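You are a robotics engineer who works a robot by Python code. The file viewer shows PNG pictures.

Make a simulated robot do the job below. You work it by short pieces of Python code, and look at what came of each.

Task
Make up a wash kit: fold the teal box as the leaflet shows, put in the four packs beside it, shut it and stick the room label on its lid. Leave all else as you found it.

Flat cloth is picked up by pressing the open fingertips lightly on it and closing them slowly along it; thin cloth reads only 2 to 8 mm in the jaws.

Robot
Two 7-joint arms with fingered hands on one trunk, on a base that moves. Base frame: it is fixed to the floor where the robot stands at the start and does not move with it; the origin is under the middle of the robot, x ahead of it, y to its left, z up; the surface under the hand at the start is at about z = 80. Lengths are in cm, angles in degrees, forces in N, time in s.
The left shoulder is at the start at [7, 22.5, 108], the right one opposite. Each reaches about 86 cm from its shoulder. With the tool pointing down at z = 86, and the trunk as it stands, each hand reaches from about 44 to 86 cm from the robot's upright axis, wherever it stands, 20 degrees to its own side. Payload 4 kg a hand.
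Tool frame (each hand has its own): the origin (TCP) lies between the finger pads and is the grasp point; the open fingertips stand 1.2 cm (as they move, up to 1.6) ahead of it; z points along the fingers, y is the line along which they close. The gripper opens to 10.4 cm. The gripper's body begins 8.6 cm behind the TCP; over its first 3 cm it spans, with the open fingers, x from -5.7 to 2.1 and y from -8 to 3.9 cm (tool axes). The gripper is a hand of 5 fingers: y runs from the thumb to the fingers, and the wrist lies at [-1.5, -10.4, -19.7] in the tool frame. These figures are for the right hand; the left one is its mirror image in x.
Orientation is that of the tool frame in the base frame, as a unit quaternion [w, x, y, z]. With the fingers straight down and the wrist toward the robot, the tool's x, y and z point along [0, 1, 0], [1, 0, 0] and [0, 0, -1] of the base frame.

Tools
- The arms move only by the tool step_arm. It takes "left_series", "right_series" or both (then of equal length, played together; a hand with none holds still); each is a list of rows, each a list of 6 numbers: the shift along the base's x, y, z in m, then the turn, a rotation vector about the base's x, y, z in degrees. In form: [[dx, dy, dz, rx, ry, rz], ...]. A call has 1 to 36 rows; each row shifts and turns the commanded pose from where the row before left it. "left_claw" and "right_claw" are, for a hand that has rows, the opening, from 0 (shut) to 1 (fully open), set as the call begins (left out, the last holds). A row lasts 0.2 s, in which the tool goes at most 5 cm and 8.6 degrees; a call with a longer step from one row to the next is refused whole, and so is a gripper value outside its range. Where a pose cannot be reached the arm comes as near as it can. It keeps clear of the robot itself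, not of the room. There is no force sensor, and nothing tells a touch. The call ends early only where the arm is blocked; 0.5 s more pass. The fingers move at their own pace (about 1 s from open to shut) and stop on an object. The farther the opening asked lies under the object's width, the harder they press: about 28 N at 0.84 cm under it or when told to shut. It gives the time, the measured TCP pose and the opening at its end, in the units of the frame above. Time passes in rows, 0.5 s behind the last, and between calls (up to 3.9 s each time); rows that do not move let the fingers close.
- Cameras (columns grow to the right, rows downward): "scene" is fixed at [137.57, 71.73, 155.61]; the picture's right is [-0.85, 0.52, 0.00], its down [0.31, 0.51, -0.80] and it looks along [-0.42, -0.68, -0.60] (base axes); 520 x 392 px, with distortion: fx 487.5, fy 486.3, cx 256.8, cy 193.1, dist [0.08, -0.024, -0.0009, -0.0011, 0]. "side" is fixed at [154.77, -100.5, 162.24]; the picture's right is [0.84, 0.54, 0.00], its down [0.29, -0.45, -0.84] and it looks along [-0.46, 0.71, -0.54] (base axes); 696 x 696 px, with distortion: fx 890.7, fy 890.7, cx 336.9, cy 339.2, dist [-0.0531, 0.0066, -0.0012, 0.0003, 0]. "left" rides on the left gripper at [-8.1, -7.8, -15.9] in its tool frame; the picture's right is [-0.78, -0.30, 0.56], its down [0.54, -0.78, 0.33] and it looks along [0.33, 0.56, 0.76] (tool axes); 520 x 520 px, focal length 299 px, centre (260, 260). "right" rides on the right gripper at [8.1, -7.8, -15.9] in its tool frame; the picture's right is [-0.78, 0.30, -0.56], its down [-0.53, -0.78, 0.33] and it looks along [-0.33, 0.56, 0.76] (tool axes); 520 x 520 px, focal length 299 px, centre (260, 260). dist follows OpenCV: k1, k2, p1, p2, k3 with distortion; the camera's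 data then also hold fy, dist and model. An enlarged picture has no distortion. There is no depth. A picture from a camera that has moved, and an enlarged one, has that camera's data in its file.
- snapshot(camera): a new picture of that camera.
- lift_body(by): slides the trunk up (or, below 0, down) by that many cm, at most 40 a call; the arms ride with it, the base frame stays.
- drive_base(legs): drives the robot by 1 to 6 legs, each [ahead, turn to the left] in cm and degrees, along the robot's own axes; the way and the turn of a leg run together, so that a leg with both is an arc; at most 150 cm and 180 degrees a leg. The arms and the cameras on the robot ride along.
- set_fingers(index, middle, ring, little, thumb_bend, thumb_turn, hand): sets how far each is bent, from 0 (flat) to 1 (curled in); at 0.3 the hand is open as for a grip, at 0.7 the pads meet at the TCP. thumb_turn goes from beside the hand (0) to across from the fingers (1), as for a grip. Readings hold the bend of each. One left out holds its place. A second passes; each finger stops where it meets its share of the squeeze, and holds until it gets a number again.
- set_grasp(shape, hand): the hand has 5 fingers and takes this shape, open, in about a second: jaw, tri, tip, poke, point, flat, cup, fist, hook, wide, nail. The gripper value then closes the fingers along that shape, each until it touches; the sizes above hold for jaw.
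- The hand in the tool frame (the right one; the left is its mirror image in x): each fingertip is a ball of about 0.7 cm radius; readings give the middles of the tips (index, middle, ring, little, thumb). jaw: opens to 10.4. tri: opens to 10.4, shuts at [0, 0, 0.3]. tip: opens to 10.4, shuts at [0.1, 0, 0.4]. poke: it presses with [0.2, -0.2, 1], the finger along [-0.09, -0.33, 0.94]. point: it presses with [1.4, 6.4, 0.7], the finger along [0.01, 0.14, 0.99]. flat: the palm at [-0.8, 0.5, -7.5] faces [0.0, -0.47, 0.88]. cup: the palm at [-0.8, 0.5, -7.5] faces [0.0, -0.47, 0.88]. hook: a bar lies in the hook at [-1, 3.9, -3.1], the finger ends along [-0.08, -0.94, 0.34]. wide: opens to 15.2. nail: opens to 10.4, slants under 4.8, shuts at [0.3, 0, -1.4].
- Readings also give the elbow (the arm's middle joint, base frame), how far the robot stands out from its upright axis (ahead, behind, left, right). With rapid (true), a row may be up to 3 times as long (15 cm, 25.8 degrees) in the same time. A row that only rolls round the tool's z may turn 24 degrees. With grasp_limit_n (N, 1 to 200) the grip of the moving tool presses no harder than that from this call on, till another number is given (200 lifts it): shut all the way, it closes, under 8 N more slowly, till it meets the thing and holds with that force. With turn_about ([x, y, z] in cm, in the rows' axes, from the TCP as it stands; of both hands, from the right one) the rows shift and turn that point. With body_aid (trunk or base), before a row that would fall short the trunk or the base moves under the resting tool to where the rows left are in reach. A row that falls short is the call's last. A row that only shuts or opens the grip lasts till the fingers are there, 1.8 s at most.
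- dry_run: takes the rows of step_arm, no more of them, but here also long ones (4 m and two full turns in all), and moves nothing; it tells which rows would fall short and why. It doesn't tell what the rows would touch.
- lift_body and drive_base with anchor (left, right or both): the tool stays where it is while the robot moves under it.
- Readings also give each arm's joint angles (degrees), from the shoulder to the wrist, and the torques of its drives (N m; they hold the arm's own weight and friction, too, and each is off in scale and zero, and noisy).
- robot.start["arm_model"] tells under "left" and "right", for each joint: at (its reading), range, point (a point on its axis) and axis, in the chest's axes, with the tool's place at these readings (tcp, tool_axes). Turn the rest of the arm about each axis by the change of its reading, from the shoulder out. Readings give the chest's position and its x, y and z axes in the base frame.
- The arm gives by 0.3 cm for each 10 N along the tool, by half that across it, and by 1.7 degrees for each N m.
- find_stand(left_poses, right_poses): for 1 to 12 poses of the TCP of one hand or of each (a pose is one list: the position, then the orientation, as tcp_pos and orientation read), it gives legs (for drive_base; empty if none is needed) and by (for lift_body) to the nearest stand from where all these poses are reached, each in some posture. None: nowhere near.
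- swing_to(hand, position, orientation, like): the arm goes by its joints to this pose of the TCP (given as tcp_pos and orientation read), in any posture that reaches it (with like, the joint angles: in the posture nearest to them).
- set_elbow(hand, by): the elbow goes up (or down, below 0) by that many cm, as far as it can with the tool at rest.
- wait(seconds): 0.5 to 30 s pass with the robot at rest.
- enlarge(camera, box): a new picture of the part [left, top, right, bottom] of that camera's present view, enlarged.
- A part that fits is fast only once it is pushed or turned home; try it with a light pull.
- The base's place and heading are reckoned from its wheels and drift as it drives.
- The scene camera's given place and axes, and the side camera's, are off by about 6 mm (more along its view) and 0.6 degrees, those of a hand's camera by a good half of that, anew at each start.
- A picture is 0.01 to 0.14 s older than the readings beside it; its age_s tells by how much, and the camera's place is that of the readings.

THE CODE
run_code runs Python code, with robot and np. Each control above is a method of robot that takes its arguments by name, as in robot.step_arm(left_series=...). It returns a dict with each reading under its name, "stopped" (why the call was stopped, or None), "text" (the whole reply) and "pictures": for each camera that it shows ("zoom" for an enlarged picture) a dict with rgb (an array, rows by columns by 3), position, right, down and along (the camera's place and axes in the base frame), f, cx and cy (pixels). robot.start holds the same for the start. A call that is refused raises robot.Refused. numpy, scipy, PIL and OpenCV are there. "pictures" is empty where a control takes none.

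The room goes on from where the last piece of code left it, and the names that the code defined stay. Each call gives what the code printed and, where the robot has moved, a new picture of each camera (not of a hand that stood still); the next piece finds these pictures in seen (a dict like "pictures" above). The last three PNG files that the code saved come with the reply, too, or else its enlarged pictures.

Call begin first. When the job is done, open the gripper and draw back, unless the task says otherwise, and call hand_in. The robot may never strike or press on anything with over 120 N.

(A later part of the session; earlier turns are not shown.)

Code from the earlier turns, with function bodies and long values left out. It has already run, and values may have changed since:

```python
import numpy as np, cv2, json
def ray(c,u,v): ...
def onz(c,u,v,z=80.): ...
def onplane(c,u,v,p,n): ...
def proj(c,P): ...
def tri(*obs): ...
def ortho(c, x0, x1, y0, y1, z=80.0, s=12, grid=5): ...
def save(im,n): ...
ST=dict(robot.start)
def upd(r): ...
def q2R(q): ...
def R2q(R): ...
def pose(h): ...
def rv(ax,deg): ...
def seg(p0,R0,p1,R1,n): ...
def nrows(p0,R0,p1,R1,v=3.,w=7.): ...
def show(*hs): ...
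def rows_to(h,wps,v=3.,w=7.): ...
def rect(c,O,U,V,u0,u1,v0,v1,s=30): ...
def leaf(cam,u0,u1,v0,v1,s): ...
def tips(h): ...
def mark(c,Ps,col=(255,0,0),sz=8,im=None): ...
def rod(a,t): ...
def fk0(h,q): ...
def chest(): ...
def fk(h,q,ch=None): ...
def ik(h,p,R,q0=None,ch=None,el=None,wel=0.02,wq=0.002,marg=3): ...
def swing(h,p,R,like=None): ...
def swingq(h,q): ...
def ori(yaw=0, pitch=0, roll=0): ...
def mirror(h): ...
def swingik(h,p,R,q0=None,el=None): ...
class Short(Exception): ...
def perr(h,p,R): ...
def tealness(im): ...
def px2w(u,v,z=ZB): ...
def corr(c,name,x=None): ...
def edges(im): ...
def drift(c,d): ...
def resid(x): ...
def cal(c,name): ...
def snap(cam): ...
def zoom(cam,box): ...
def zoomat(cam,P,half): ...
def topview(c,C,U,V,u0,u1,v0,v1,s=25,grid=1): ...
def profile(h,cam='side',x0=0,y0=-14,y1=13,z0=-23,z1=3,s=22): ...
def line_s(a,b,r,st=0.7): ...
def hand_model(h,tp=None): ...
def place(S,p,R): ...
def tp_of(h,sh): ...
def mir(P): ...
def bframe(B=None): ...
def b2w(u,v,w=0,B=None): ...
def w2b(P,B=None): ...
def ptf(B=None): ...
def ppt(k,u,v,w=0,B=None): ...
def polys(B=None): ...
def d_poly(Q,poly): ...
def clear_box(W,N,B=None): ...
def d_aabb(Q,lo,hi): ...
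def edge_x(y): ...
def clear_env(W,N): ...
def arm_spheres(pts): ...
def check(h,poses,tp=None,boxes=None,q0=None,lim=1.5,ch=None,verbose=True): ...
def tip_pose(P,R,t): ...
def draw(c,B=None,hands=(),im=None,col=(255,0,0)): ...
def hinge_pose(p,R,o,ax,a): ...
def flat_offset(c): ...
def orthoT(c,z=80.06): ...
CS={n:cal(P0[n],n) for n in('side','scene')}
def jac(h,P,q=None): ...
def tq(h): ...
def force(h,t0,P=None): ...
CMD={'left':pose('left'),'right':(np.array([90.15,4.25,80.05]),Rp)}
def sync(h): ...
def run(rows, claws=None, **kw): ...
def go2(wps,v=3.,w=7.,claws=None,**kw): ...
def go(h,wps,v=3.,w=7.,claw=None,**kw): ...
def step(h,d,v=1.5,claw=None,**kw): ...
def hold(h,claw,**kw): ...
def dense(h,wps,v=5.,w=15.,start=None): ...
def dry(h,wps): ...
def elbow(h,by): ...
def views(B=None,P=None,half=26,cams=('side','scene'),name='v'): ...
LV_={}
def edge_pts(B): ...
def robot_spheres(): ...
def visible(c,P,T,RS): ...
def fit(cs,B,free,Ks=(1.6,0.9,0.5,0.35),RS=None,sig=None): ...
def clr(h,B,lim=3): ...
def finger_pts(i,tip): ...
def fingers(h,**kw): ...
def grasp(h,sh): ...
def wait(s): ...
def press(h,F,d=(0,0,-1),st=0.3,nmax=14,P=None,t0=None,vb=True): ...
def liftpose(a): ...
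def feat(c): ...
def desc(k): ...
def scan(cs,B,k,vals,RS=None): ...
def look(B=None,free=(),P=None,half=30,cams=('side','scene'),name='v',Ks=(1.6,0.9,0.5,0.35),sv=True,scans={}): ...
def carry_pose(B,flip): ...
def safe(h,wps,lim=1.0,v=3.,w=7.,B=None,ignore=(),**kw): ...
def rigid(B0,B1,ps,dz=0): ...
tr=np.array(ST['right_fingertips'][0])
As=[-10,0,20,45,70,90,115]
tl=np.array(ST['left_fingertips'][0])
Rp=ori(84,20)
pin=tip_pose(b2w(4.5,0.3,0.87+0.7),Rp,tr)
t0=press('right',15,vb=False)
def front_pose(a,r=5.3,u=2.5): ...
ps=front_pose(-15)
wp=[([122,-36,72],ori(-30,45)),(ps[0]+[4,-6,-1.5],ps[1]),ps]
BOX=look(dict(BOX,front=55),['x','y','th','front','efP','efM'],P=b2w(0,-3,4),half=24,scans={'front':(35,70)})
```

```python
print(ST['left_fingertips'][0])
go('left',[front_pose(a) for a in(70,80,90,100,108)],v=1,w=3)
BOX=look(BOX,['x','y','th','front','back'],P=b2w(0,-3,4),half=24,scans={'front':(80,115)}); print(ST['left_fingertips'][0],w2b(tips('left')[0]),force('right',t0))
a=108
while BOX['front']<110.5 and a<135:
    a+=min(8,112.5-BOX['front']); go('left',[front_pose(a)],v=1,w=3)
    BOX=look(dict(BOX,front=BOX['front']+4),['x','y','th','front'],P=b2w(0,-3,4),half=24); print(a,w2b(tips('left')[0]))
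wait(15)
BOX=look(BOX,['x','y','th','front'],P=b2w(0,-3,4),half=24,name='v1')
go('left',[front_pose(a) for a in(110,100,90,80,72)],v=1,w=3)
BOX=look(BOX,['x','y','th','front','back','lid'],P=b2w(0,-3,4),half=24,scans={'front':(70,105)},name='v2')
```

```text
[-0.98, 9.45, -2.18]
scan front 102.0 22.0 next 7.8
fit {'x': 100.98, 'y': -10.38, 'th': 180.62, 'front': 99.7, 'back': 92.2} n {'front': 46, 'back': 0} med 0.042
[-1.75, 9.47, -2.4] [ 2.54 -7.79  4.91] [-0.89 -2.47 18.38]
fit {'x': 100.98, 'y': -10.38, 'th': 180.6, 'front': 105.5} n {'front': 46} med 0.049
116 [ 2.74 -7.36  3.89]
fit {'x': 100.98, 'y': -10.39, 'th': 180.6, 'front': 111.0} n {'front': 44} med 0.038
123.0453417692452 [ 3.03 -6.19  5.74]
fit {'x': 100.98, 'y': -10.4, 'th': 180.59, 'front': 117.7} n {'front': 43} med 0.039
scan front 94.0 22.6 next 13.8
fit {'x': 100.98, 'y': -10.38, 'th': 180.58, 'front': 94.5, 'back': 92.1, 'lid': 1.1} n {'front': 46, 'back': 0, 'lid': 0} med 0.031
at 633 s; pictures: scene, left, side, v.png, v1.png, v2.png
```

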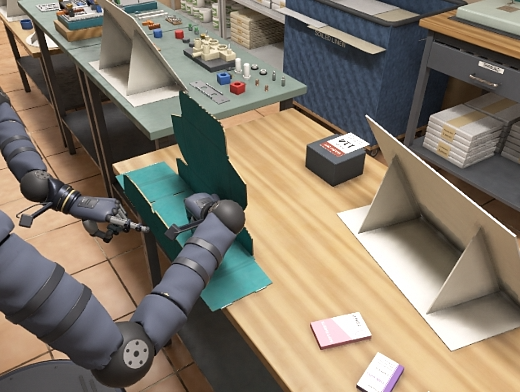

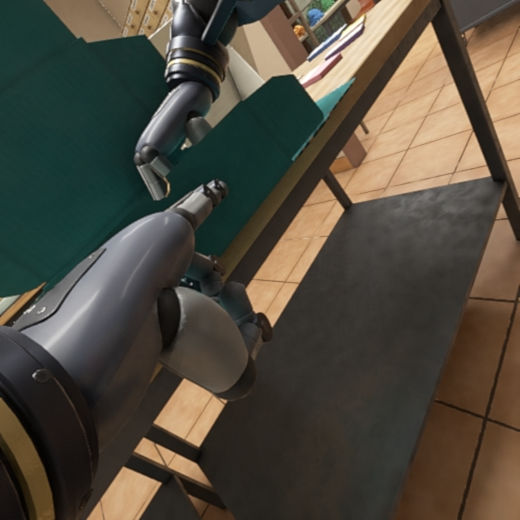

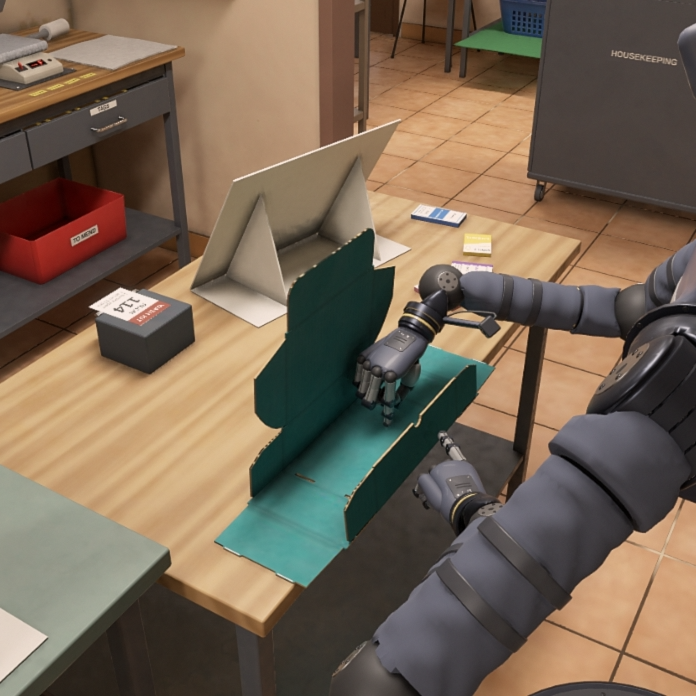

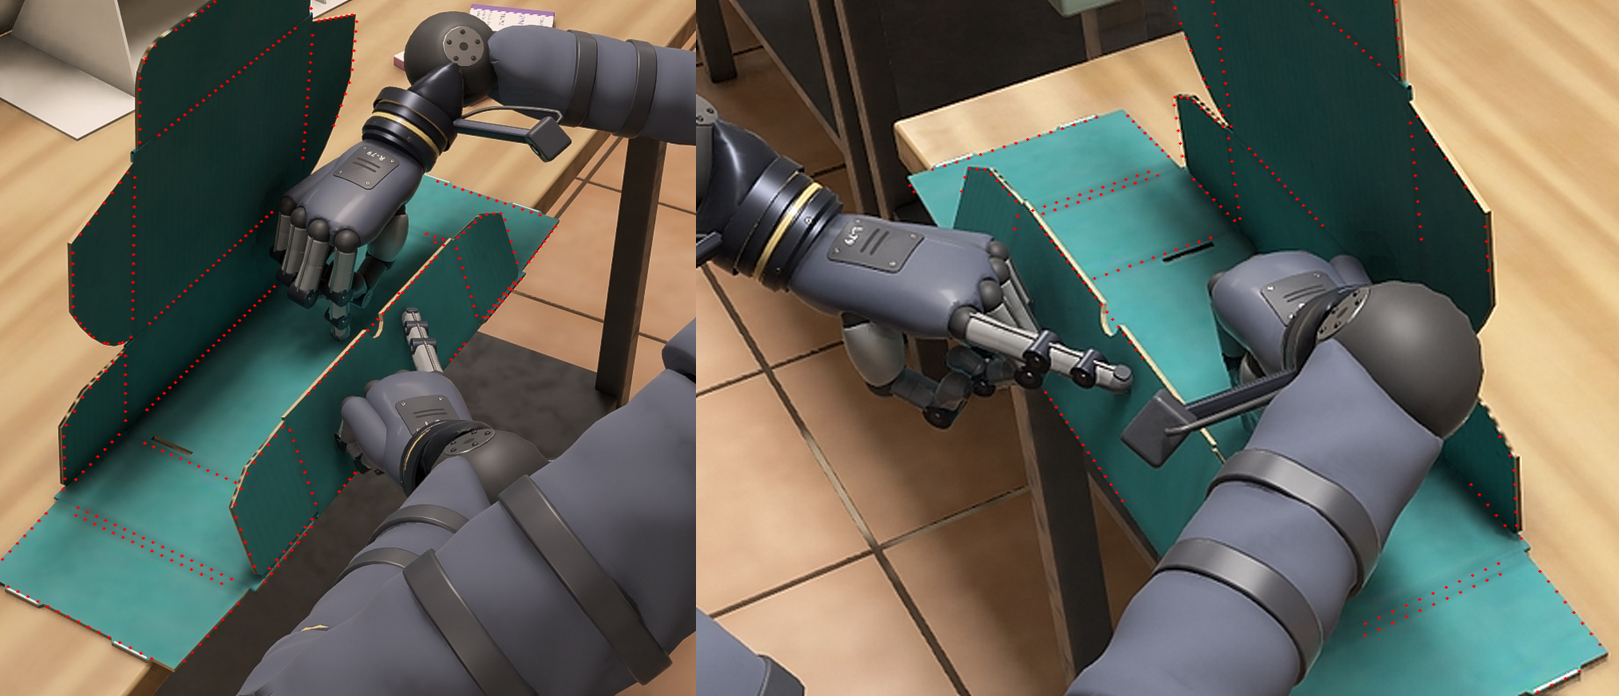

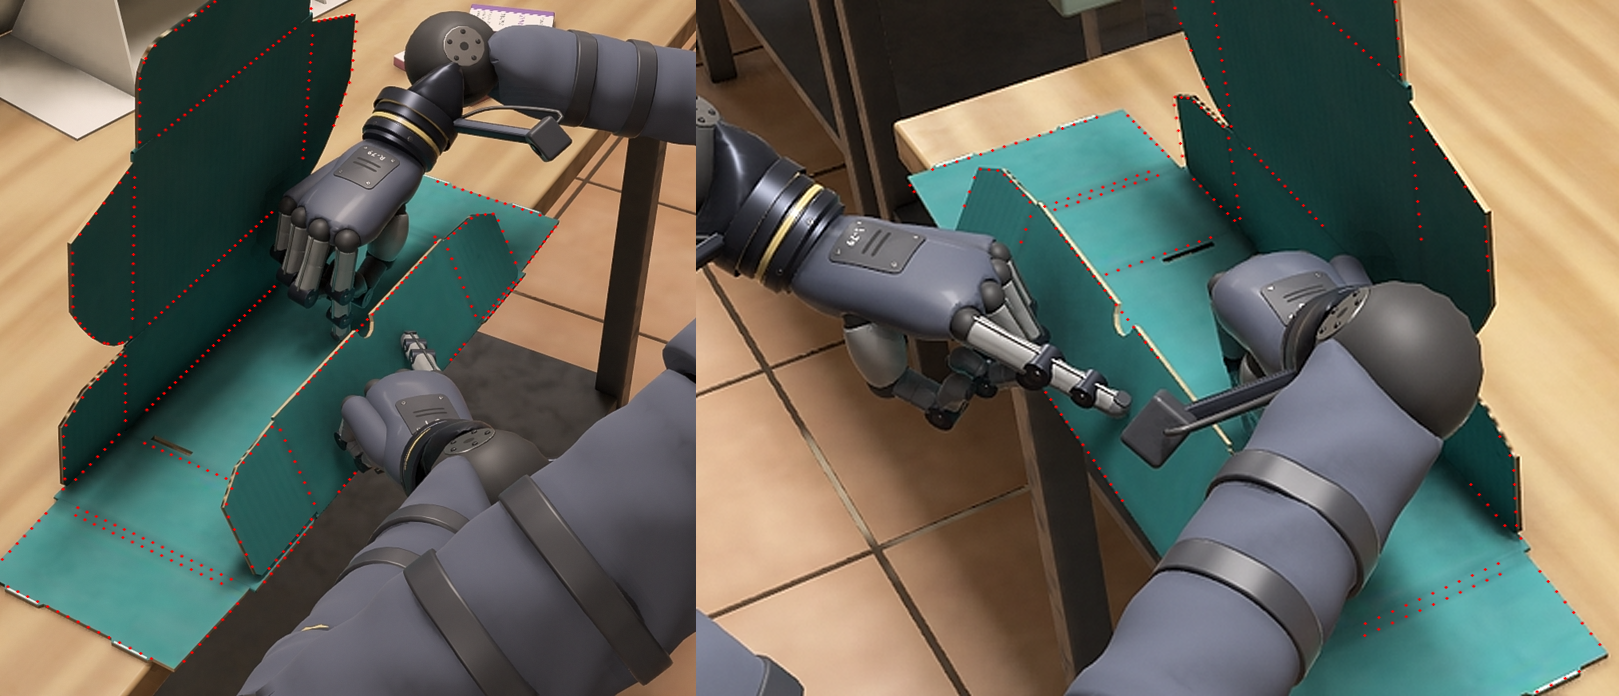

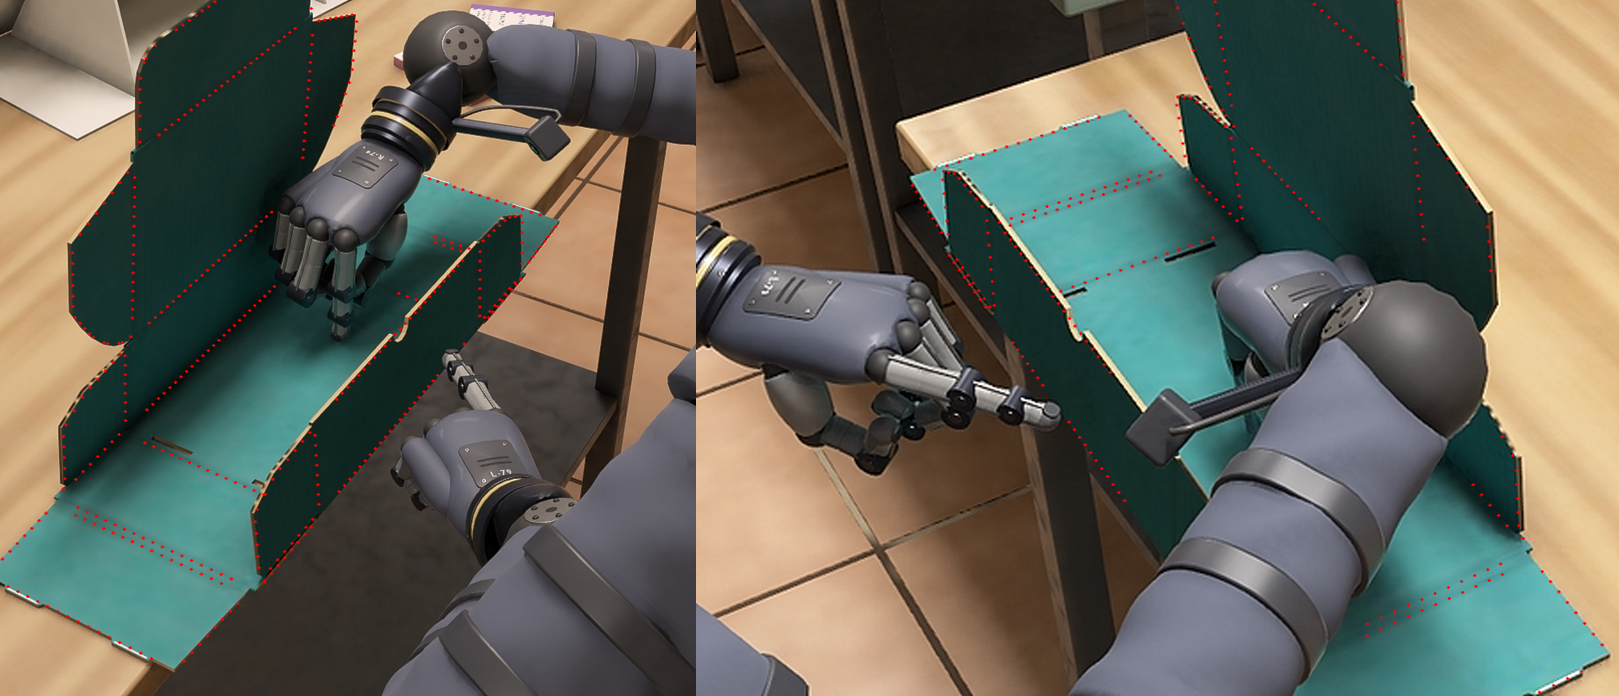

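```python
def other_spheres(h,ps=None,tp=None):
    o='left' if h=='right' else 'right'; S,N=hand_model(o,tp); W=place(S,*(ps or pose(o)))
    return np.vstack([W,arm_spheres(fk(o,ST[o+'_joint angles'])[2])[0]]) if ps is None else W
def check(h,poses,tp=None,boxes=None,q0=None,lim=1.5,ch=None,verbose=True,other=True):
    S,N=hand_model(h,tp); q=q0; res=[]; O=other_spheres(h) if other is True else other
    for i,(p,R) in enumerate(poses):
        q,e,pts=ik(h,np.array(p,float),R,q0=q,ch=ch); A,AN=arm_spheres(pts)
        W=np.vstack([place(S,p,R),A]);NN=np.r_[N,AN]
        c={**clear_env(W,NN),**clear_box(W,NN,boxes[i] if boxes else None)}
        if O is not None:
            Oi=O[i] if isinstance(O,list) else O
            d=(np.linalg.norm(W[:,None,:3]-Oi[None,:,:3],axis=2)-W[:,None,3]-Oi[None,:,3]).min(1);j=d.argmin();c['other']=(round(float(d[j]),2),str(NN[j]))
        if verbose: print(i,np.array(p).round(1),'ik %.1f'%e,q.round().astype(int),'el',pts[3].round(),{k:v for k,v in c.items() if v[0]<lim})
        res.append((q,e,c))
    return res
wait(1); tl=np.array(ST['left_fingertips'][0]); print(tl)
Rh=ori(-25,-32)
def fin_pose(a,r=5.6,u=-5): return tip_pose(ppt('front',u,-7.7-r,0.85,dict(BOX,front=a)),Rh,tl)
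ps=fin_pose(102)
wp=[(CMD['left'][0]+[2,-9,3],None),([112,-26,96],ori(-35,10)),(ps[0]+[0,0,5],Rh),ps]
r=check('left',dense('left',wp,5,15),lim=2)
r=check('left',[fin_pose(a) for a in(90,75,60)],boxes=[dict(BOX,front=a) for a in(90,75,60)],q0=r[-1][0],lim=2); dry('left',wp)
```

```text
[-1.15  9.64 -2.51]
0 [116.7 -18.4  79.4] ik 0.0 [ 33  61 -94 134 142  38 -97] el [133. -61. 102.] {}
1 [117.7 -22.9  80.9] ik 0.0 [ 31  71 -92 137 135  32 -90] el [136. -64. 107.] {}
2 [116.2 -23.7  84.7] ik 1.4 [  28   74  -80  141  161   30 -107] el [137. -65. 108.] {}
3 [114.8 -24.4  88.4] ik 4.0 [ 100   69 -144  141  161   29  -83] el [130. -64. 118.] {}
4 [113.4 -25.2  92.2] ik 7.1 [ 104   72 -144  141  161   26  -81] el [131. -64. 119.] {}
5 [112. -26.  96.] ik 10.8 [ 109   74 -144  141  161   25  -79] el [133. -65. 119.] {}
6 [113.  -24.1  95.1] ik 15.4 [ 105   67 -144  141  161   30  -72] el [129. -63. 120.] {}
7 [113.9 -22.3  94.2] ik 19.9 [ 101   61 -144  141  161   34  -65] el [126. -62. 119.] {}
8 [114.9 -20.4  93.3] ik 24.2 [  98   57 -144  141  161   34  -57] el [124. -60. 119.] {}
9 [114.9 -20.4  88.3] ik 21.9 [  90   55 -144  141  161   45  -63] el [123. -60. 116.] {'front': (-0.02, 'index2')}
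0 [116.  -20.4  88.6] ik 22.0 [  90   55 -144  141  161   43  -62] el [123. -60. 116.] {'front': (-0.48, 'index2')}
1 [117.5 -20.4  88.6] ik 22.1 [  89   55 -144  141  161   42  -62] el [123. -60. 116.] {'front': (-0.02, 'index2')}
2 [118.9 -20.3  88.3] ik 22.0 [  87   55 -144  141  161   42  -63] el [123. -60. 115.] {'front': (0.05, 'index3')}
['left hand would fall short: row 2, 3, 4, 5 (row 2: joint 4, 5 at its end (1 is at the shoulder); short by 11.5 cm and 14.0 degrees; another posture of the arm reaches the last pose; with body_aid the robot looks for a place from which the rows are in reach)']
at 634 s; pictures: scene, side
```

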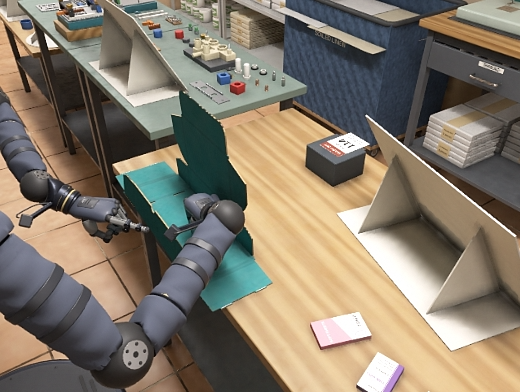

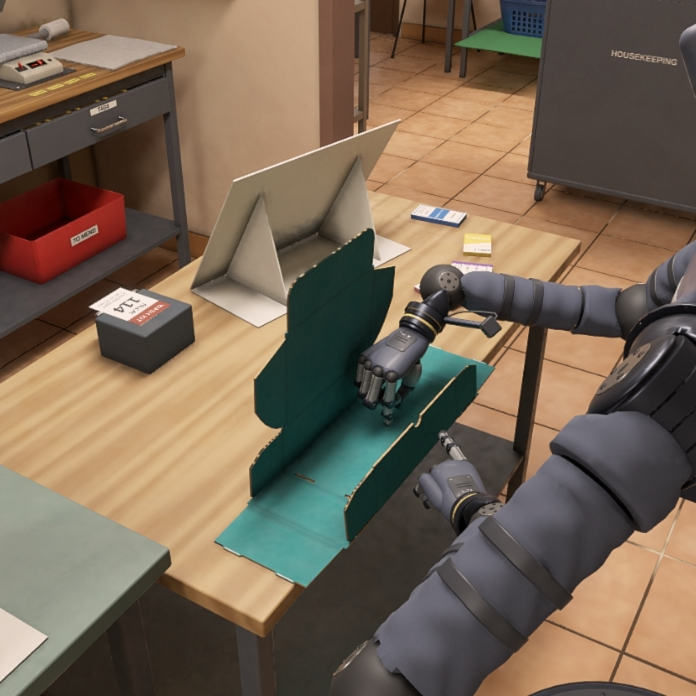

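```python
def check_swing(h,q,n=10,B=None):
    q0=np.array(ST[h+'_joint angles']);S,N=hand_model(h);O=other_spheres(h);worst={}
    for t in np.linspace(0,1,n+1):
        p,R,pts=fk(h,q0+(np.array(q)-q0)*t);A,AN=arm_spheres(pts);W=np.vstack([place(S,p,R),A]);NN=np.r_[N,AN]
        c={**clear_env(W,NN),**clear_box(W,NN,B)};c['other']=(round(float((np.linalg.norm(W[:,None,:3]-O[None,:,:3],axis=2)-W[:,None,3]-O[None,:,3]).min()),1),'')
        for k,v in c.items():
            if k not in worst or v[0]<worst[k][0]: worst[k]=v
    return {k:v for k,v in worst.items() if v[0]<5}
def safeswing(h,p,R,q0,el=None,lim=2.5):
    q,e,pts=ik(h,np.array(p,float),R,q0=q0,el=el);w=check_swing(h,q);print('swing',q.round(),round(e,2),pts[3],w)
    if e>0.5 or any(v[0]<lim for v in w.values()): raise Short('swing unsafe')
    swing(h,p,R,q);sync(h);show(h)
safe('left',[([122,-26,77],None),([124,-40,80],ori(-30,20))]); show('left')
safeswing('left',[116,-38,92],ori(-30,0),[0,50,0,135,75,-60,-10])
wp=[([112,-27,97],ori(-30,-15)),(ps[0]+[0,0,5],Rh),ps]
r=check('left',dense('left',wp,5,15),lim=2)
r=check('left',[fin_pose(a) for a in(90,75,60)],boxes=[dict(BOX,front=a) for a in(90,75,60)],q0=r[-1][0],lim=2); dry('left',wp+[fin_pose(60)])
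```

```text
left [124.02 -40.13  79.72] z [-0.3   0.17 -0.94] y [-0.81  0.47  0.35] w 8.48 J [14.3, 98.4, -92.0, 134.5, 96.4, 36.7, -45.5] el [143.22, -66.3, 120.53]
swing [-15.  51.  20. 141.  67. -83.   2.] 2.83 [146.11 -59.46  97.18] {}
Traceback (most recent call last):
  File "code64", line 15, in <module>
    safeswing('left',[116,-38,92],ori(-30,0),[0,50,0,135,75,-60,-10])
    ~~~~~~~~~^^^^^^^^^^^^^^^^^^^^^^^^^^^^^^^^^^^^^^^^^^^^^^^^^^^^^^^^
  File "code64", line 12, in safeswing
    if e>0.5 or any(v[0]<lim for v in w.values()): raise Short('swing unsafe')
                                                   ^^^^^^^^^^^^^^^^^^^^^^^^^^^
Short: swing unsafe
at 636 s; pictures: scene, left, side
```

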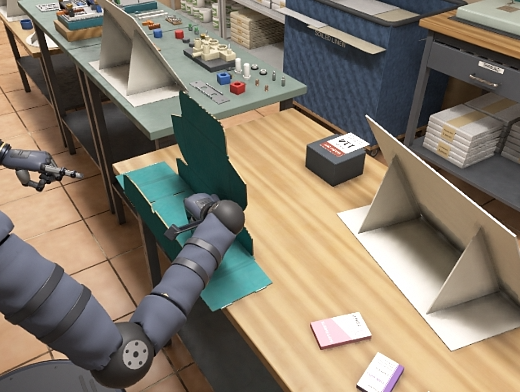

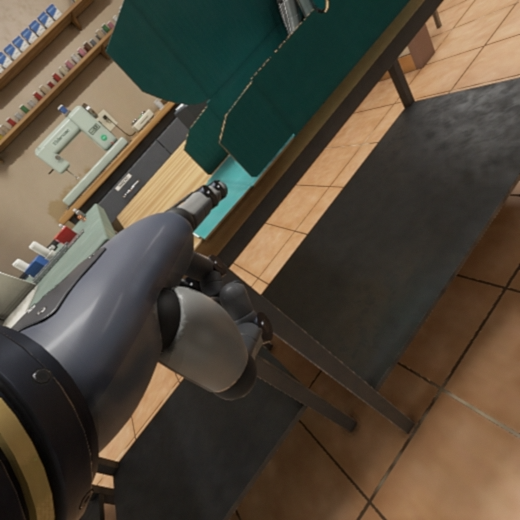

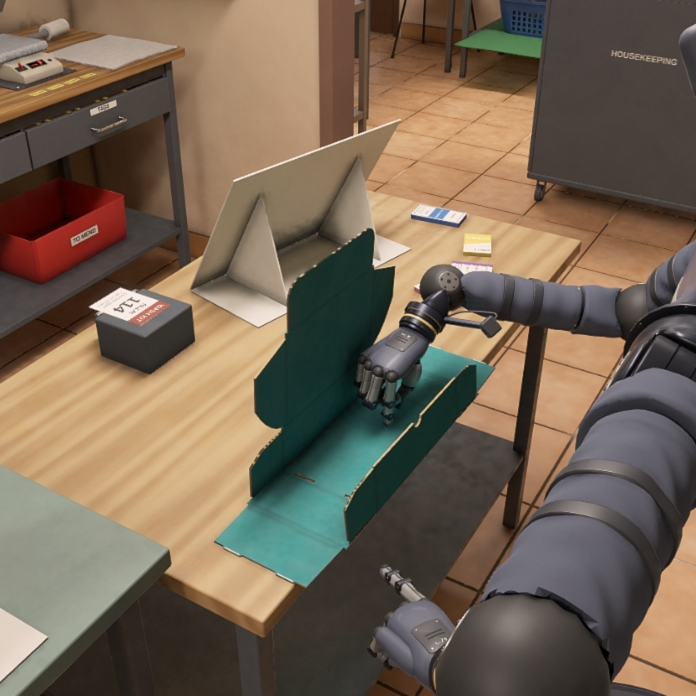

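```python
elbow('left',-26); show('left')
step('right',[0,0,1.0]); print(force('right',t0))
off=CMD['right'][0]-pose('right')[0]
r=upd(robot.lift_body(by=7,anchor='both')); sync('left'); show(); print(off,tips('right')[0])
ps=fin_pose(102,u=-6)
wp=[([116,-38,88],ori(-30,10)),([112,-28,96],ori(-30,-15)),(ps[0]+[0,0,5],Rh),ps]
r=check('left',dense('left',wp,6,20),lim=2)
r=check('left',[fin_pose(a,u=-6) for a in(90,75,60)],boxes=[dict(BOX,front=a) for a in(90,75,60)],q0=r[-1][0],lim=2); dry('left',wp+[fin_pose(60,u=-6)])
```

```text
left [124.01 -40.17  79.68] z [-0.3   0.17 -0.94] y [-0.81  0.47  0.35] w 8.47 J [66.0, 104.0, -137.1, 135.0, 94.3, 24.9, -47.5] el [149.12, -65.44, 118.33]
[-0.68 -0.58  4.16]
left [123.92 -40.03  79.65] z [-0.3   0.17 -0.94] y [-0.81  0.47  0.35] w 8.48 J [62.6, 85.5, -145.2, 123.3, 95.9, 42.9, -44.4] el [139.56, -66.02, 120.81]
right [100.44  -6.31  81.29] z [-0.03 -0.34 -0.94] y [-0.1  -0.93  0.34] w 0.0 J [25.5, 24.9, -36.8, 83.4, 85.3, -62.0, -67.8] el [127.97, 24.34, 97.24]
[-0.    0.12 -0.43] [100.93  -5.72  81.04]
0 [120.  -39.   83.8] ik 0.0 [  68   93 -134  132  123   26  -67] el [143. -66. 123.] {}
1 [116. -38.  88.] ik 0.0 [-25  96 -28 137 161  25 -91] el [140. -66. 126.] {}
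2 [114.7 -34.7  90.7] ik 0.3 [-51 131  -3 141 161  35 -58] el [124. -58. 136.] {}
3 [113.3 -31.3  93.3] ik 3.1 [-46 144  -1 140 161  27 -43] el [122. -53. 141.] {}
4 [112. -28.  96.] ik 7.3 [-41 144   4 135 161  10 -37] el [123. -53. 143.] {}
5 [113.4 -24.7  94.6] ik 10.9 [-47 144   9 132 161   4 -31] el [121. -53. 141.] {}
6 [114.9 -21.4  93.3] ik 5.0 [-63 144  44 131  81 -46  67] el [117. -52. 135.] {}
7 [114.9 -21.4  88.3] ik 8.5 [-63 144  35 131  72 -36  71] el [117. -52. 135.] {'front': (-0.02, 'index2')}
0 [116.  -21.4  88.6] ik 8.1 [-63 144  35 132  70 -37  73] el [117. -52. 135.] {'front': (-0.48, 'index2')}
1 [117.5 -21.4  88.6] ik 8.0 [-63 144  35 134  68 -37  76] el [117. -52. 135.] {'front': (-0.02, 'index2')}
2 [118.9 -21.3  88.3] ik 8.3 [-63 144  33 136  65 -37  79] el [117. -52. 135.] {'front': (0.05, 'index3')}
['left hand would fall short: row 2, 3, 4, 5 (row 2: joint 2, 4, 5 at its end (1 is at the shoulder); short by 6.6 cm and 12.0 degrees; another posture of the arm reaches the last pose; with body_aid the robot looks for a place from which the rows are in reach)']
at 641 s; pictures: scene, side
```

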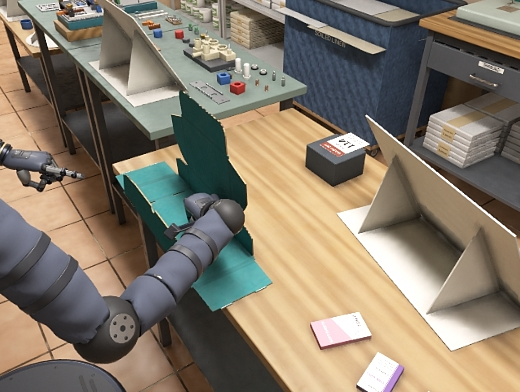

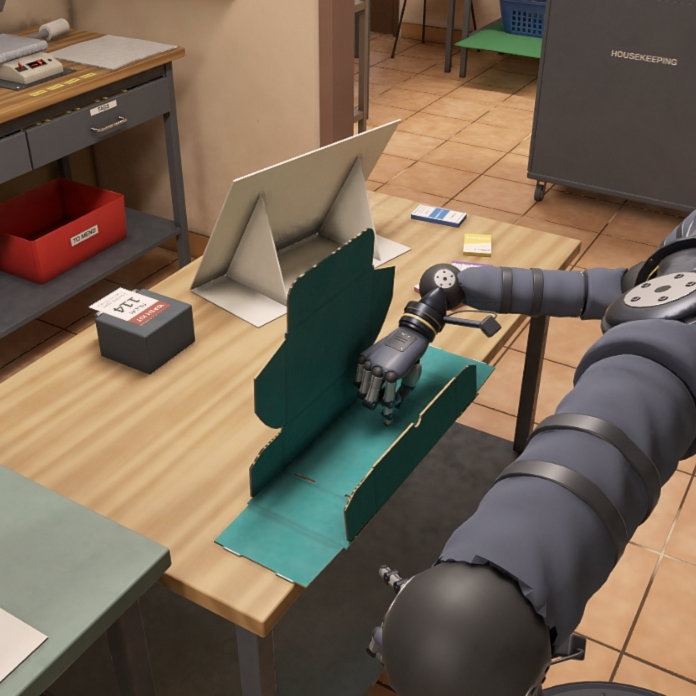

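```python
CMD['right']=(pose('right')[0]+[0,0,-0.4],CMD['right'][1])
safeswing('left',[115,-40,90],ori(-30,5),[0,40,0,130,70,-60,-10])
wp=[([112,-28,96],ori(-30,-15)),(ps[0]+[0,0,5],Rh),ps]
r=check('left',dense('left',wp,6,20),lim=2)
r=check('left',[fin_pose(a,u=-6) for a in(90,75,60)],boxes=[dict(BOX,front=a) for a in(90,75,60)],q0=r[-1][0],lim=2); dry('left',wp+[fin_pose(60,u=-6)])
```

```text
swing [-31.  38.  20. 137.  55. -66. -14.] 0.0 [154.03 -54.55 101.3 ] {}
left [114.97 -40.05  89.98] z [-0.07  0.04 -1.  ] y [-0.86  0.5   0.09] w 8.49 J [-32.1, 40.4, 19.9, 136.7, 55.2, -63.9, -13.3] el [153.97, -55.33, 102.22]
0 [114. -36.  92.] ik 0.0 [-16  42   7 140  48 -80   0] el [147. -56. 100.] {}
1 [113. -32.  94.] ik 0.0 [  3  38  -8 140  43 -98  10] el [139. -53.  98.] {}
2 [112. -28.  96.] ik 0.0 [  19   31  -21  136   42 -112   18] el [131. -50.  98.] {}
3 [113.4 -24.7  94.6] ik 0.0 [  32   34  -40  132   48 -112   35] el [126. -51. 101.] {}
4 [114.9 -21.4  93.3] ik 0.0 [  42   31  -54  125   54 -112   47] el [122. -49. 103.] {}
5 [114.9 -21.4  88.3] ik 0.0 [  37   33  -58  122   48 -105   44] el [124. -50. 102.] {'front': (-0.02, 'index2')}
0 [116.  -21.4  88.6] ik 0.0 [  37   33  -59  124   48 -106   46] el [125. -50. 102.] {'front': (-0.48, 'index2')}
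1 [117.5 -21.4  88.6] ik 0.0 [  36   34  -59  127   47 -106   48] el [125. -50. 102.] {'front': (-0.02, 'index2')}
2 [118.9 -21.3  88.3] ik 0.0 [  34   34  -60  129   46 -107   49] el [126. -50. 101.] {'front': (0.05, 'index3')}
['every row is in reach']
at 647 s; pictures: scene, left, side
```

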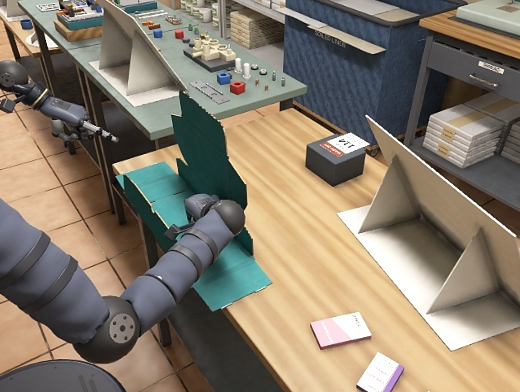

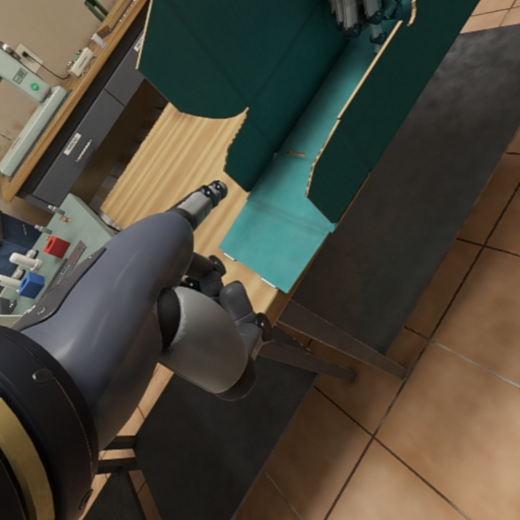

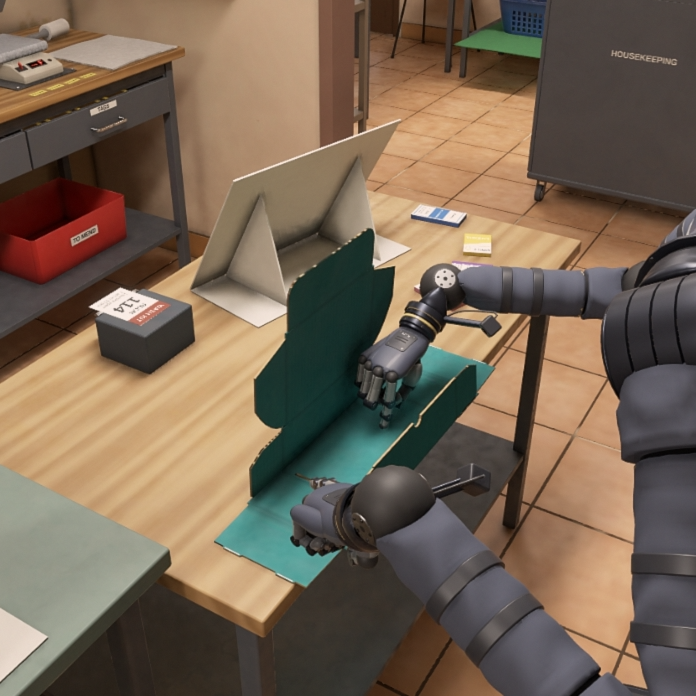

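```python
step('right',[0,0,1.3]); sync('right'); t0=press('right',14,vb=False); print(tips('right')[0],force('right',t0))
ps=fin_pose(113,u=-6)
safe('left',[([112,-28,96],ori(-30,-15)),(ps[0]+[0,0,5],Rh),ps],lim=0.3)
go('left',[fin_pose(a,u=-6) for a in(100,90,80,70)],v=1,w=3)
BOX=look(BOX,['x','y','th','front'],P=b2w(0,-3,4),half=24,scans={'front':(55,95)},cams=('side','scene','right'))
a=70
while BOX['front']>67.5 and a>48:
    a-=min(6,BOX['front']-66); go('left',[fin_pose(a,u=-6)],v=1,w=3)
    BOX=look(dict(BOX,front=BOX['front']-3),['x','y','th','front'],P=b2w(0,-3,4),half=24,cams=('side','scene','right')); print(a)
wait(12)
BOX=look(BOX,['x','y','th','front'],P=b2w(0,-3,4),half=24,name='v1',cams=('side','scene','right'))
go('left',[fin_pose(a,u=-6) for a in(75,85,95,110)],v=1,w=3); step('left',[0,0,5])
BOX=look(BOX,['x','y','th','front','back','lid'],P=b2w(0,-3,4),half=24,scans={'front':(70,105)},name='v2',cams=('side','scene','right'))
```

```text
[100.67  -6.33  80.87] [ 2.87  3.01 17.36]
scan front 79.0 15.5 next 7.3
fit {'x': 100.84, 'y': -10.61, 'th': 180.53, 'front': 78.0} n {'front': 36} med 0.041
fit {'x': 100.87, 'y': -10.59, 'th': 180.48, 'front': 71.4} n {'front': 27} med 0.046
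64
fit {'x': 100.87, 'y': -10.59, 'th': 180.48, 'front': 63.2} n {'front': 50} med 0.031
58.60966806199707
fit {'x': 100.86, 'y': -10.61, 'th': 180.45, 'front': 62.3} n {'front': 41} med 0.036
scan front 70.0 14.7 next 4.8
fit {'x': 100.87, 'y': -10.59, 'th': 180.4, 'front': 68.7, 'back': 92.4, 'lid': 0.5} n {'front': 49, 'back': 0, 'lid': 0} med 0.028
at 673 s; pictures: scene, left, side
```

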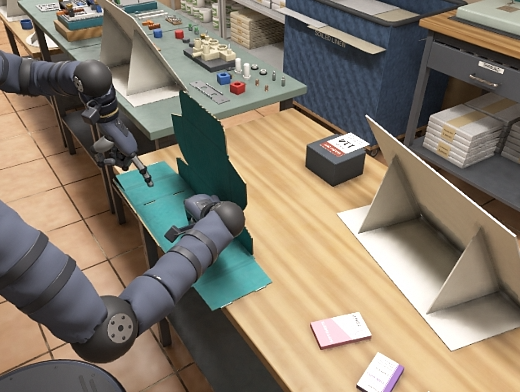

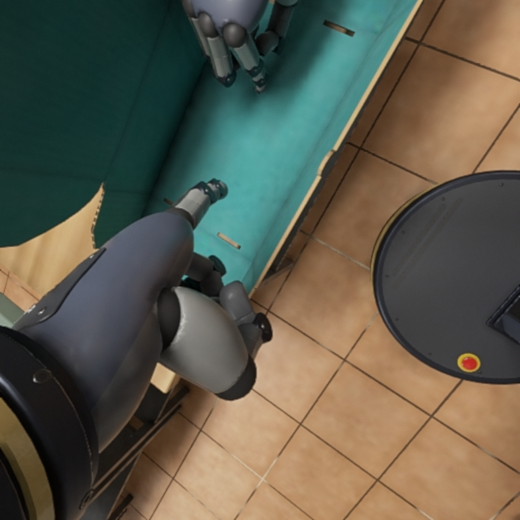

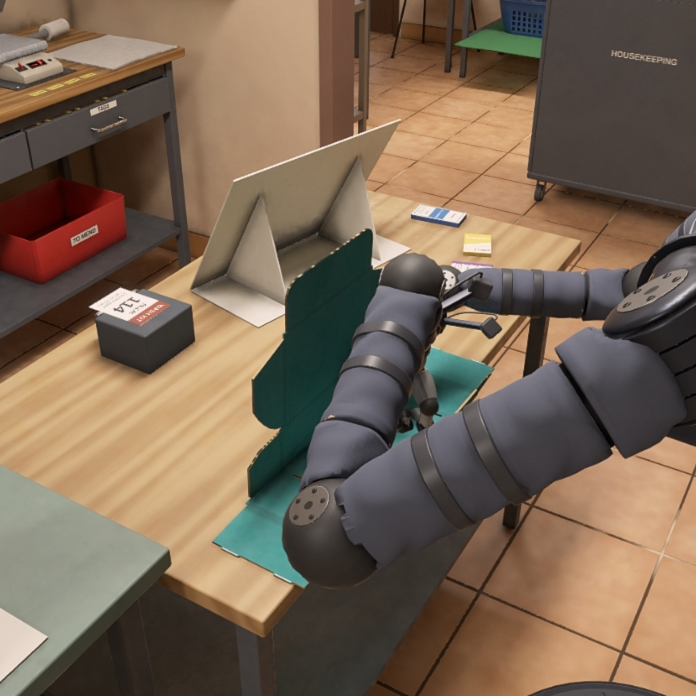

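```python
def look(B=None,free=(),P=None,half=30,cams=('side','scene'),name='v',Ks=(1.6,0.9,0.5,0.35),sv=True,scans={},dots=True):
    B=dict(B or BOX); P=b2w(0,5,6,B) if P is None else P
    cs=[zoomat(cam,P,half) if cam in CS else snap(cam) for cam in cams]
    for cam,c in zip(cams,cs): LV_[cam]=c
    for k,(a,b) in scans.items(): B[k]=scan(cs,B,k,np.arange(a,b+.1,1. if k in('back','lid') else 2.))
    if free: B=fit(cs,B,list(free),Ks)
    if sv:
        ims=[];Hh=696 if len(cs)<3 else 540 if len(cs)==3 else 420
        for c in cs:
            im=c['rgb'].copy();k=Hh/im.shape[0]
            if k!=1: im=cv2.resize(im,None,fx=k,fy=k,interpolation=cv2.INTER_CUBIC if k>1 else cv2.INTER_AREA)
            im=(255*(im/255.)**0.8).astype(np.uint8)
            Pp,E,T=edge_pts(B);v=visible(c,Pp,T,robot_spheres())
            if dots and v.any():
                for u,w in proj(c,Pp[v]): cv2.circle(im,(int(((u+.5)*k-.5)*16),int(((w+.5)*k-.5)*16)),13,(255,0,0),-1,cv2.LINE_AA,4)
            ims.append(im[:Hh])
        save(np.hstack(ims),name)
    return B
safe('left',[([116,-24,96],ori(-40,0))]); grasp('left','point'); wait(1.5); tl=np.array(ST['left_fingertips'][0]); print(tl)
def front_pose(a,r=5.6,u=0): return tip_pose(ppt('front',u+2.5,-7.7-r,-0.85,dict(BOX,front=a)),ori(-42,28),tl)
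ps=front_pose(55)
safe('left',[(ps[0]+[2,-2,7],ps[1]),ps],lim=0.4); show('left')
r=check('left',[front_pose(a) for a in(70,90,118)],boxes=[dict(BOX,front=a) for a in(70,90,118)],lim=2)
go('left',[front_pose(a) for a in(65,75,85,95,105,110)],v=1,w=3)
C3=('side','scene','right')
for i in range(3):
    BOX=look(BOX,['x','y','th','front'],P=b2w(0,-3,4),half=24,scans={'front':(85,125)},cams=C3); print(ST['left_fingertips'][0],w2b(tips('left')[0])); wait(3)
```

```text
BAD (2, [115.5, -23.4, 95.2], 1.3, {})
BAD (3, [116.0, -24.0, 96.0], 3.9, {})
Traceback (most recent call last):
  File "code68", line 20, in <module>
    safe('left',[([116,-24,96],ori(-40,0))]); grasp('left','point'); wait(1.5); tl=np.array(ST['left_fingertips'][0]); print(tl)
    ~~~~^^^^^^^^^^^^^^^^^^^^^^^^^^^^^^^^^^^^
  File "code50", line 10, in safe
    raise Short('unsafe path')
Short: unsafe path
at 673 s; pictures: none, as the robot has not moved
```

```python
show('left'); safe('left',[([115,-22,93],ori(-42,-15))]); grasp('left','point'); wait(1.5); tl=np.array(ST['left_fingertips'][0]); print(tl)
def front_pose(a,r=5.6,u=0): return tip_pose(ppt('front',u+2.5,-7.7-r,-0.85,dict(BOX,front=a)),ori(-48,22),tl)
ps=front_pose(55); print(ps[0])
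wp=[(ps[0]+[1,-1,7],ori(-48,0)),(ps[0]+[1,0,0],ori(-48,10)),ps]
r=check('left',dense('left',wp,5,15),lim=2)
r=check('left',[front_pose(a) for a in(70,90,118)],boxes=[dict(BOX,front=a) for a in(70,90,118)],lim=2,q0=r[-1][0])
```

```text
left [114.16 -21.4   92.88] z [ 0.47 -0.22 -0.85] y [-0.78  0.36 -0.52] w 8.41 J [48.8, 34.9, -62.7, 123.8, 57.7, -104.7, 50.3] el [120.48, -50.66, 106.43]
[-1.35  6.31  0.02]
[115.37 -13.26  81.75]
0 [115.7 -18.1  90.9] ik 0.0 [ 40  43 -67 137  38 -80  36] el [126. -55. 105.] {}
1 [116.4 -14.3  88.8] ik 0.0 [ 34  40 -71 136  25 -73  36] el [127. -53. 103.] {'front': (1.81, 'index3')}
2 [116.4 -13.8  85.3] ik 0.0 [ 28  42 -73 132  15 -62  36] el [130. -54. 102.] {'front': (1.39, 'index3')}
3 [116.4 -13.3  81.8] ik 0.0 [ 21  43 -74 127   5 -50  38] el [133. -54. 101.] {'front': (0.68, 'little1')}
4 [115.4 -13.3  81.8] ik 0.0 [ 11  46 -67 124  -9 -33  43] el [137. -56. 100.] {'front': (0.37, 'little1')}
0 [114.2 -13.3  82.6] ik 0.0 [ 14  46 -68 124  -6 -34  42] el [136. -56. 101.] {'front': (-0.29, 'little1')}
1 [112.3 -13.3  83.3] ik 0.0 [ 18  46 -68 123  -2 -34  41] el [134. -56. 101.] {'front': (0.05, 'index3')}
2 [109.6 -13.3  83. ] ik 0.0 [ 23  45 -69 119   3 -32  40] el [132. -55. 102.] {'front': (0.05, 'index3')}
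at 678 s; pictures: scene, left, side
```

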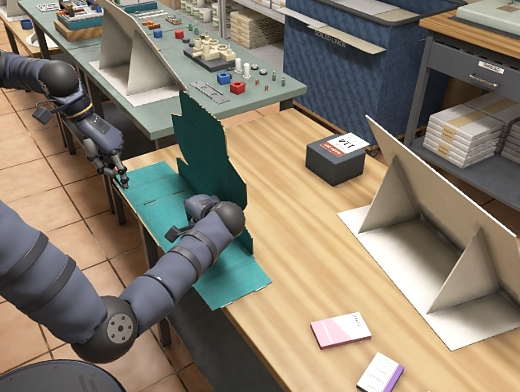

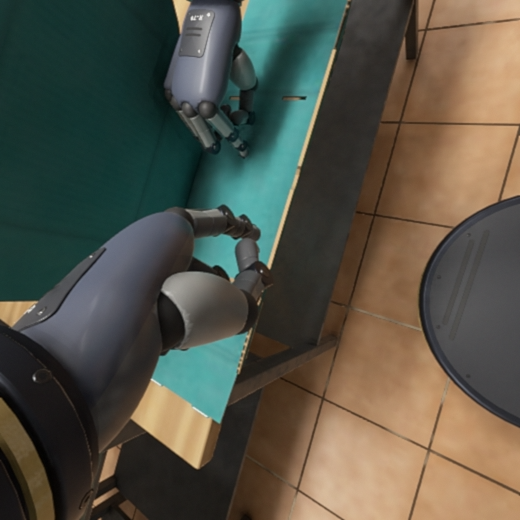

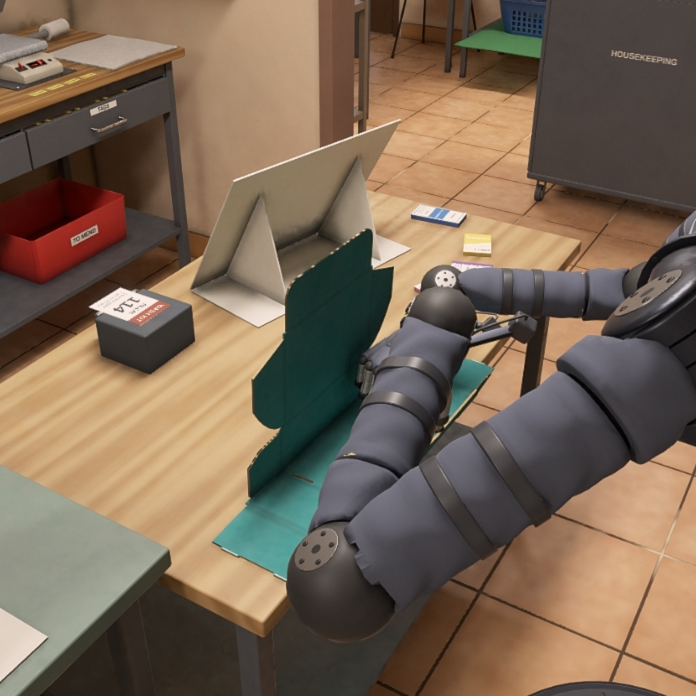

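```python
elbow('left',-10)
def front_pose(a,r=5.6,u=0): return tip_pose(ppt('front',u+2.5,-7.7-r,-0.85,dict(BOX,front=a)),ori(-36,22),tl)
ps=front_pose(55)
safe('left',[(ps[0]+[1,-1,7],ori(-42,0)),(ps[0]+[1,0,0],ori(-38,10))],lim=0.4); elbow('left',-6); safe('left',[ps],lim=0.3); show('left')
go('left',[front_pose(a) for a in(65,75,85,95,105,110)],v=1,w=3)
C3=('side','scene','right')
for i in range(3):
    BOX=look(BOX,['x','y','th','front'],P=b2w(0,-3,4),half=24,scans={'front':(85,125)},cams=C3); print(ST['left_fingertips'][0],w2b(tips('left')[0])); wait(3)
show('left')
```

```text
left [116.23 -12.52  81.78] z [-0.31  0.22 -0.93] y [-0.75  0.54  0.37] w 9.61 J [-22.0, 20.4, -35.6, 126.2, -4.8, -38.1, 8.5] el [152.68, -43.75, 94.56]
scan front 111.0 19.3 next 7.9
fit {'x': 100.87, 'y': -10.63, 'th': 180.56, 'front': 109.0} n {'front': 65} med 0.037
[-1.35, 6.03, 0.0] [ 2.46 -6.8   5.6 ]
scan front 111.0 19.1 next 7.4
fit {'x': 100.86, 'y': -10.64, 'th': 180.54, 'front': 109.7} n {'front': 64} med 0.036
[-1.43, 6.33, -0.07] [ 2.68 -6.63  5.77]
scan front 111.0 19.1 next 7.2
fit {'x': 100.87, 'y': -10.64, 'th': 180.55, 'front': 109.7} n {'front': 64} med 0.035
[-1.43, 6.33, -0.07] [ 2.67 -6.64  5.77]
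left [111.37 -12.47  83.33] z [-0.31  0.22 -0.93] y [-0.75  0.54  0.38] w 9.57 J [-12.3, 20.4, -35.3, 123.9, 2.4, -42.9, 7.9] el [147.4, -43.82, 93.28]
at 693 s; pictures: scene, left, side, v.png
```

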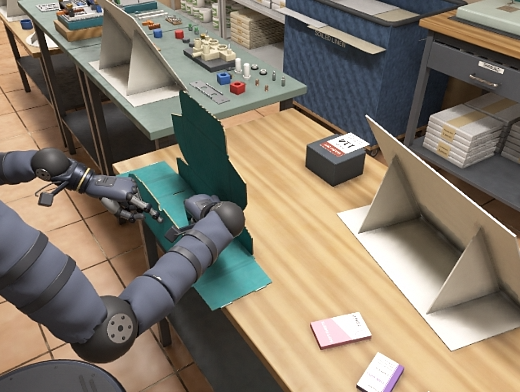

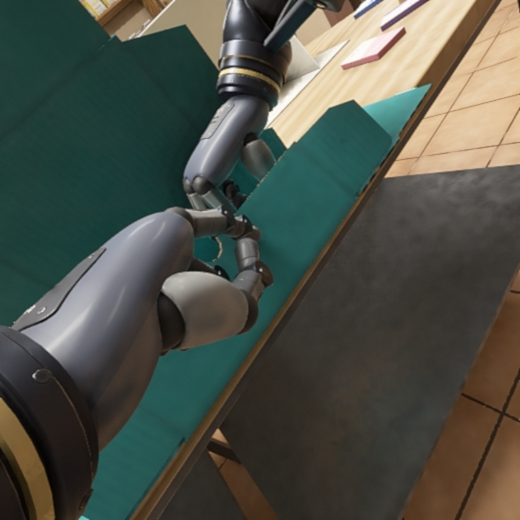

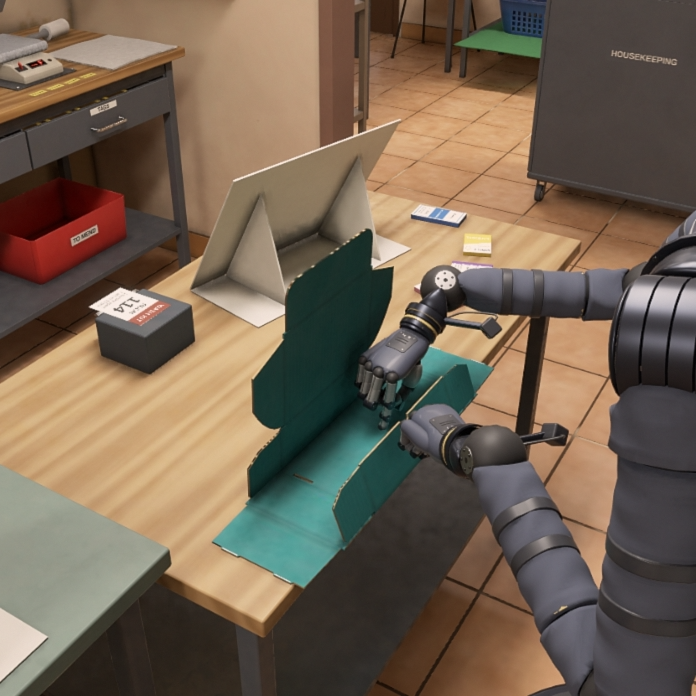

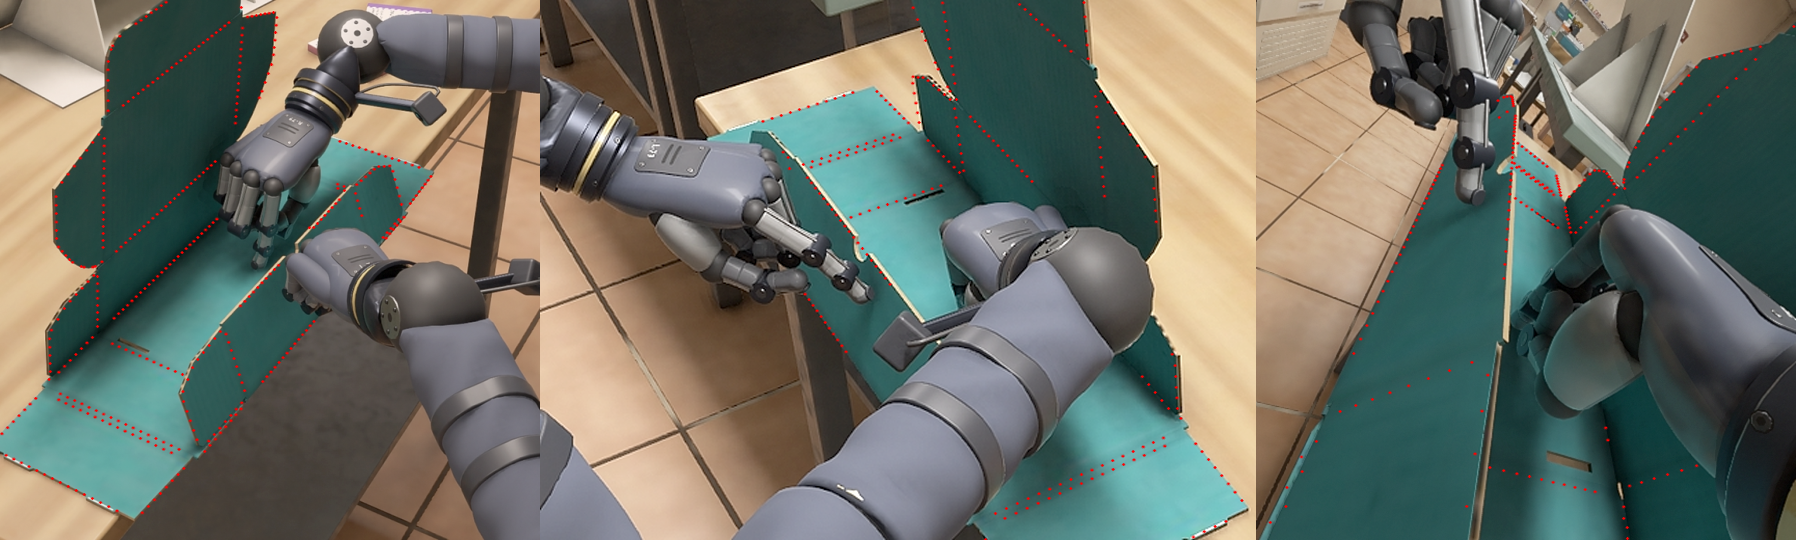

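```python
go('left',[front_pose(112.5)],v=1,w=3); wait(4)
BOX=look(BOX,['front'],P=b2w(0,-3,4),half=24,cams=C3,sv=False)
go('left',[front_pose(a) for a in(105,95,85,72)],v=1,w=3)
BOX=look(BOX,['x','y','th','front','back','lid'],P=b2w(0,-3,4),half=24,scans={'front':(70,105)},cams=C3)
```

```text
fit {'front': 112.3} n {'front': 63} med 0.035
scan front 88.0 19.6 next 10.4
fit {'x': 100.81, 'y': -10.66, 'th': 180.51, 'front': 84.3, 'back': 92.7, 'lid': 0.3} n {'front': 72, 'back': 0, 'lid': 0} med 0.04
at 699 s; pictures: scene, left, side, v.png
```

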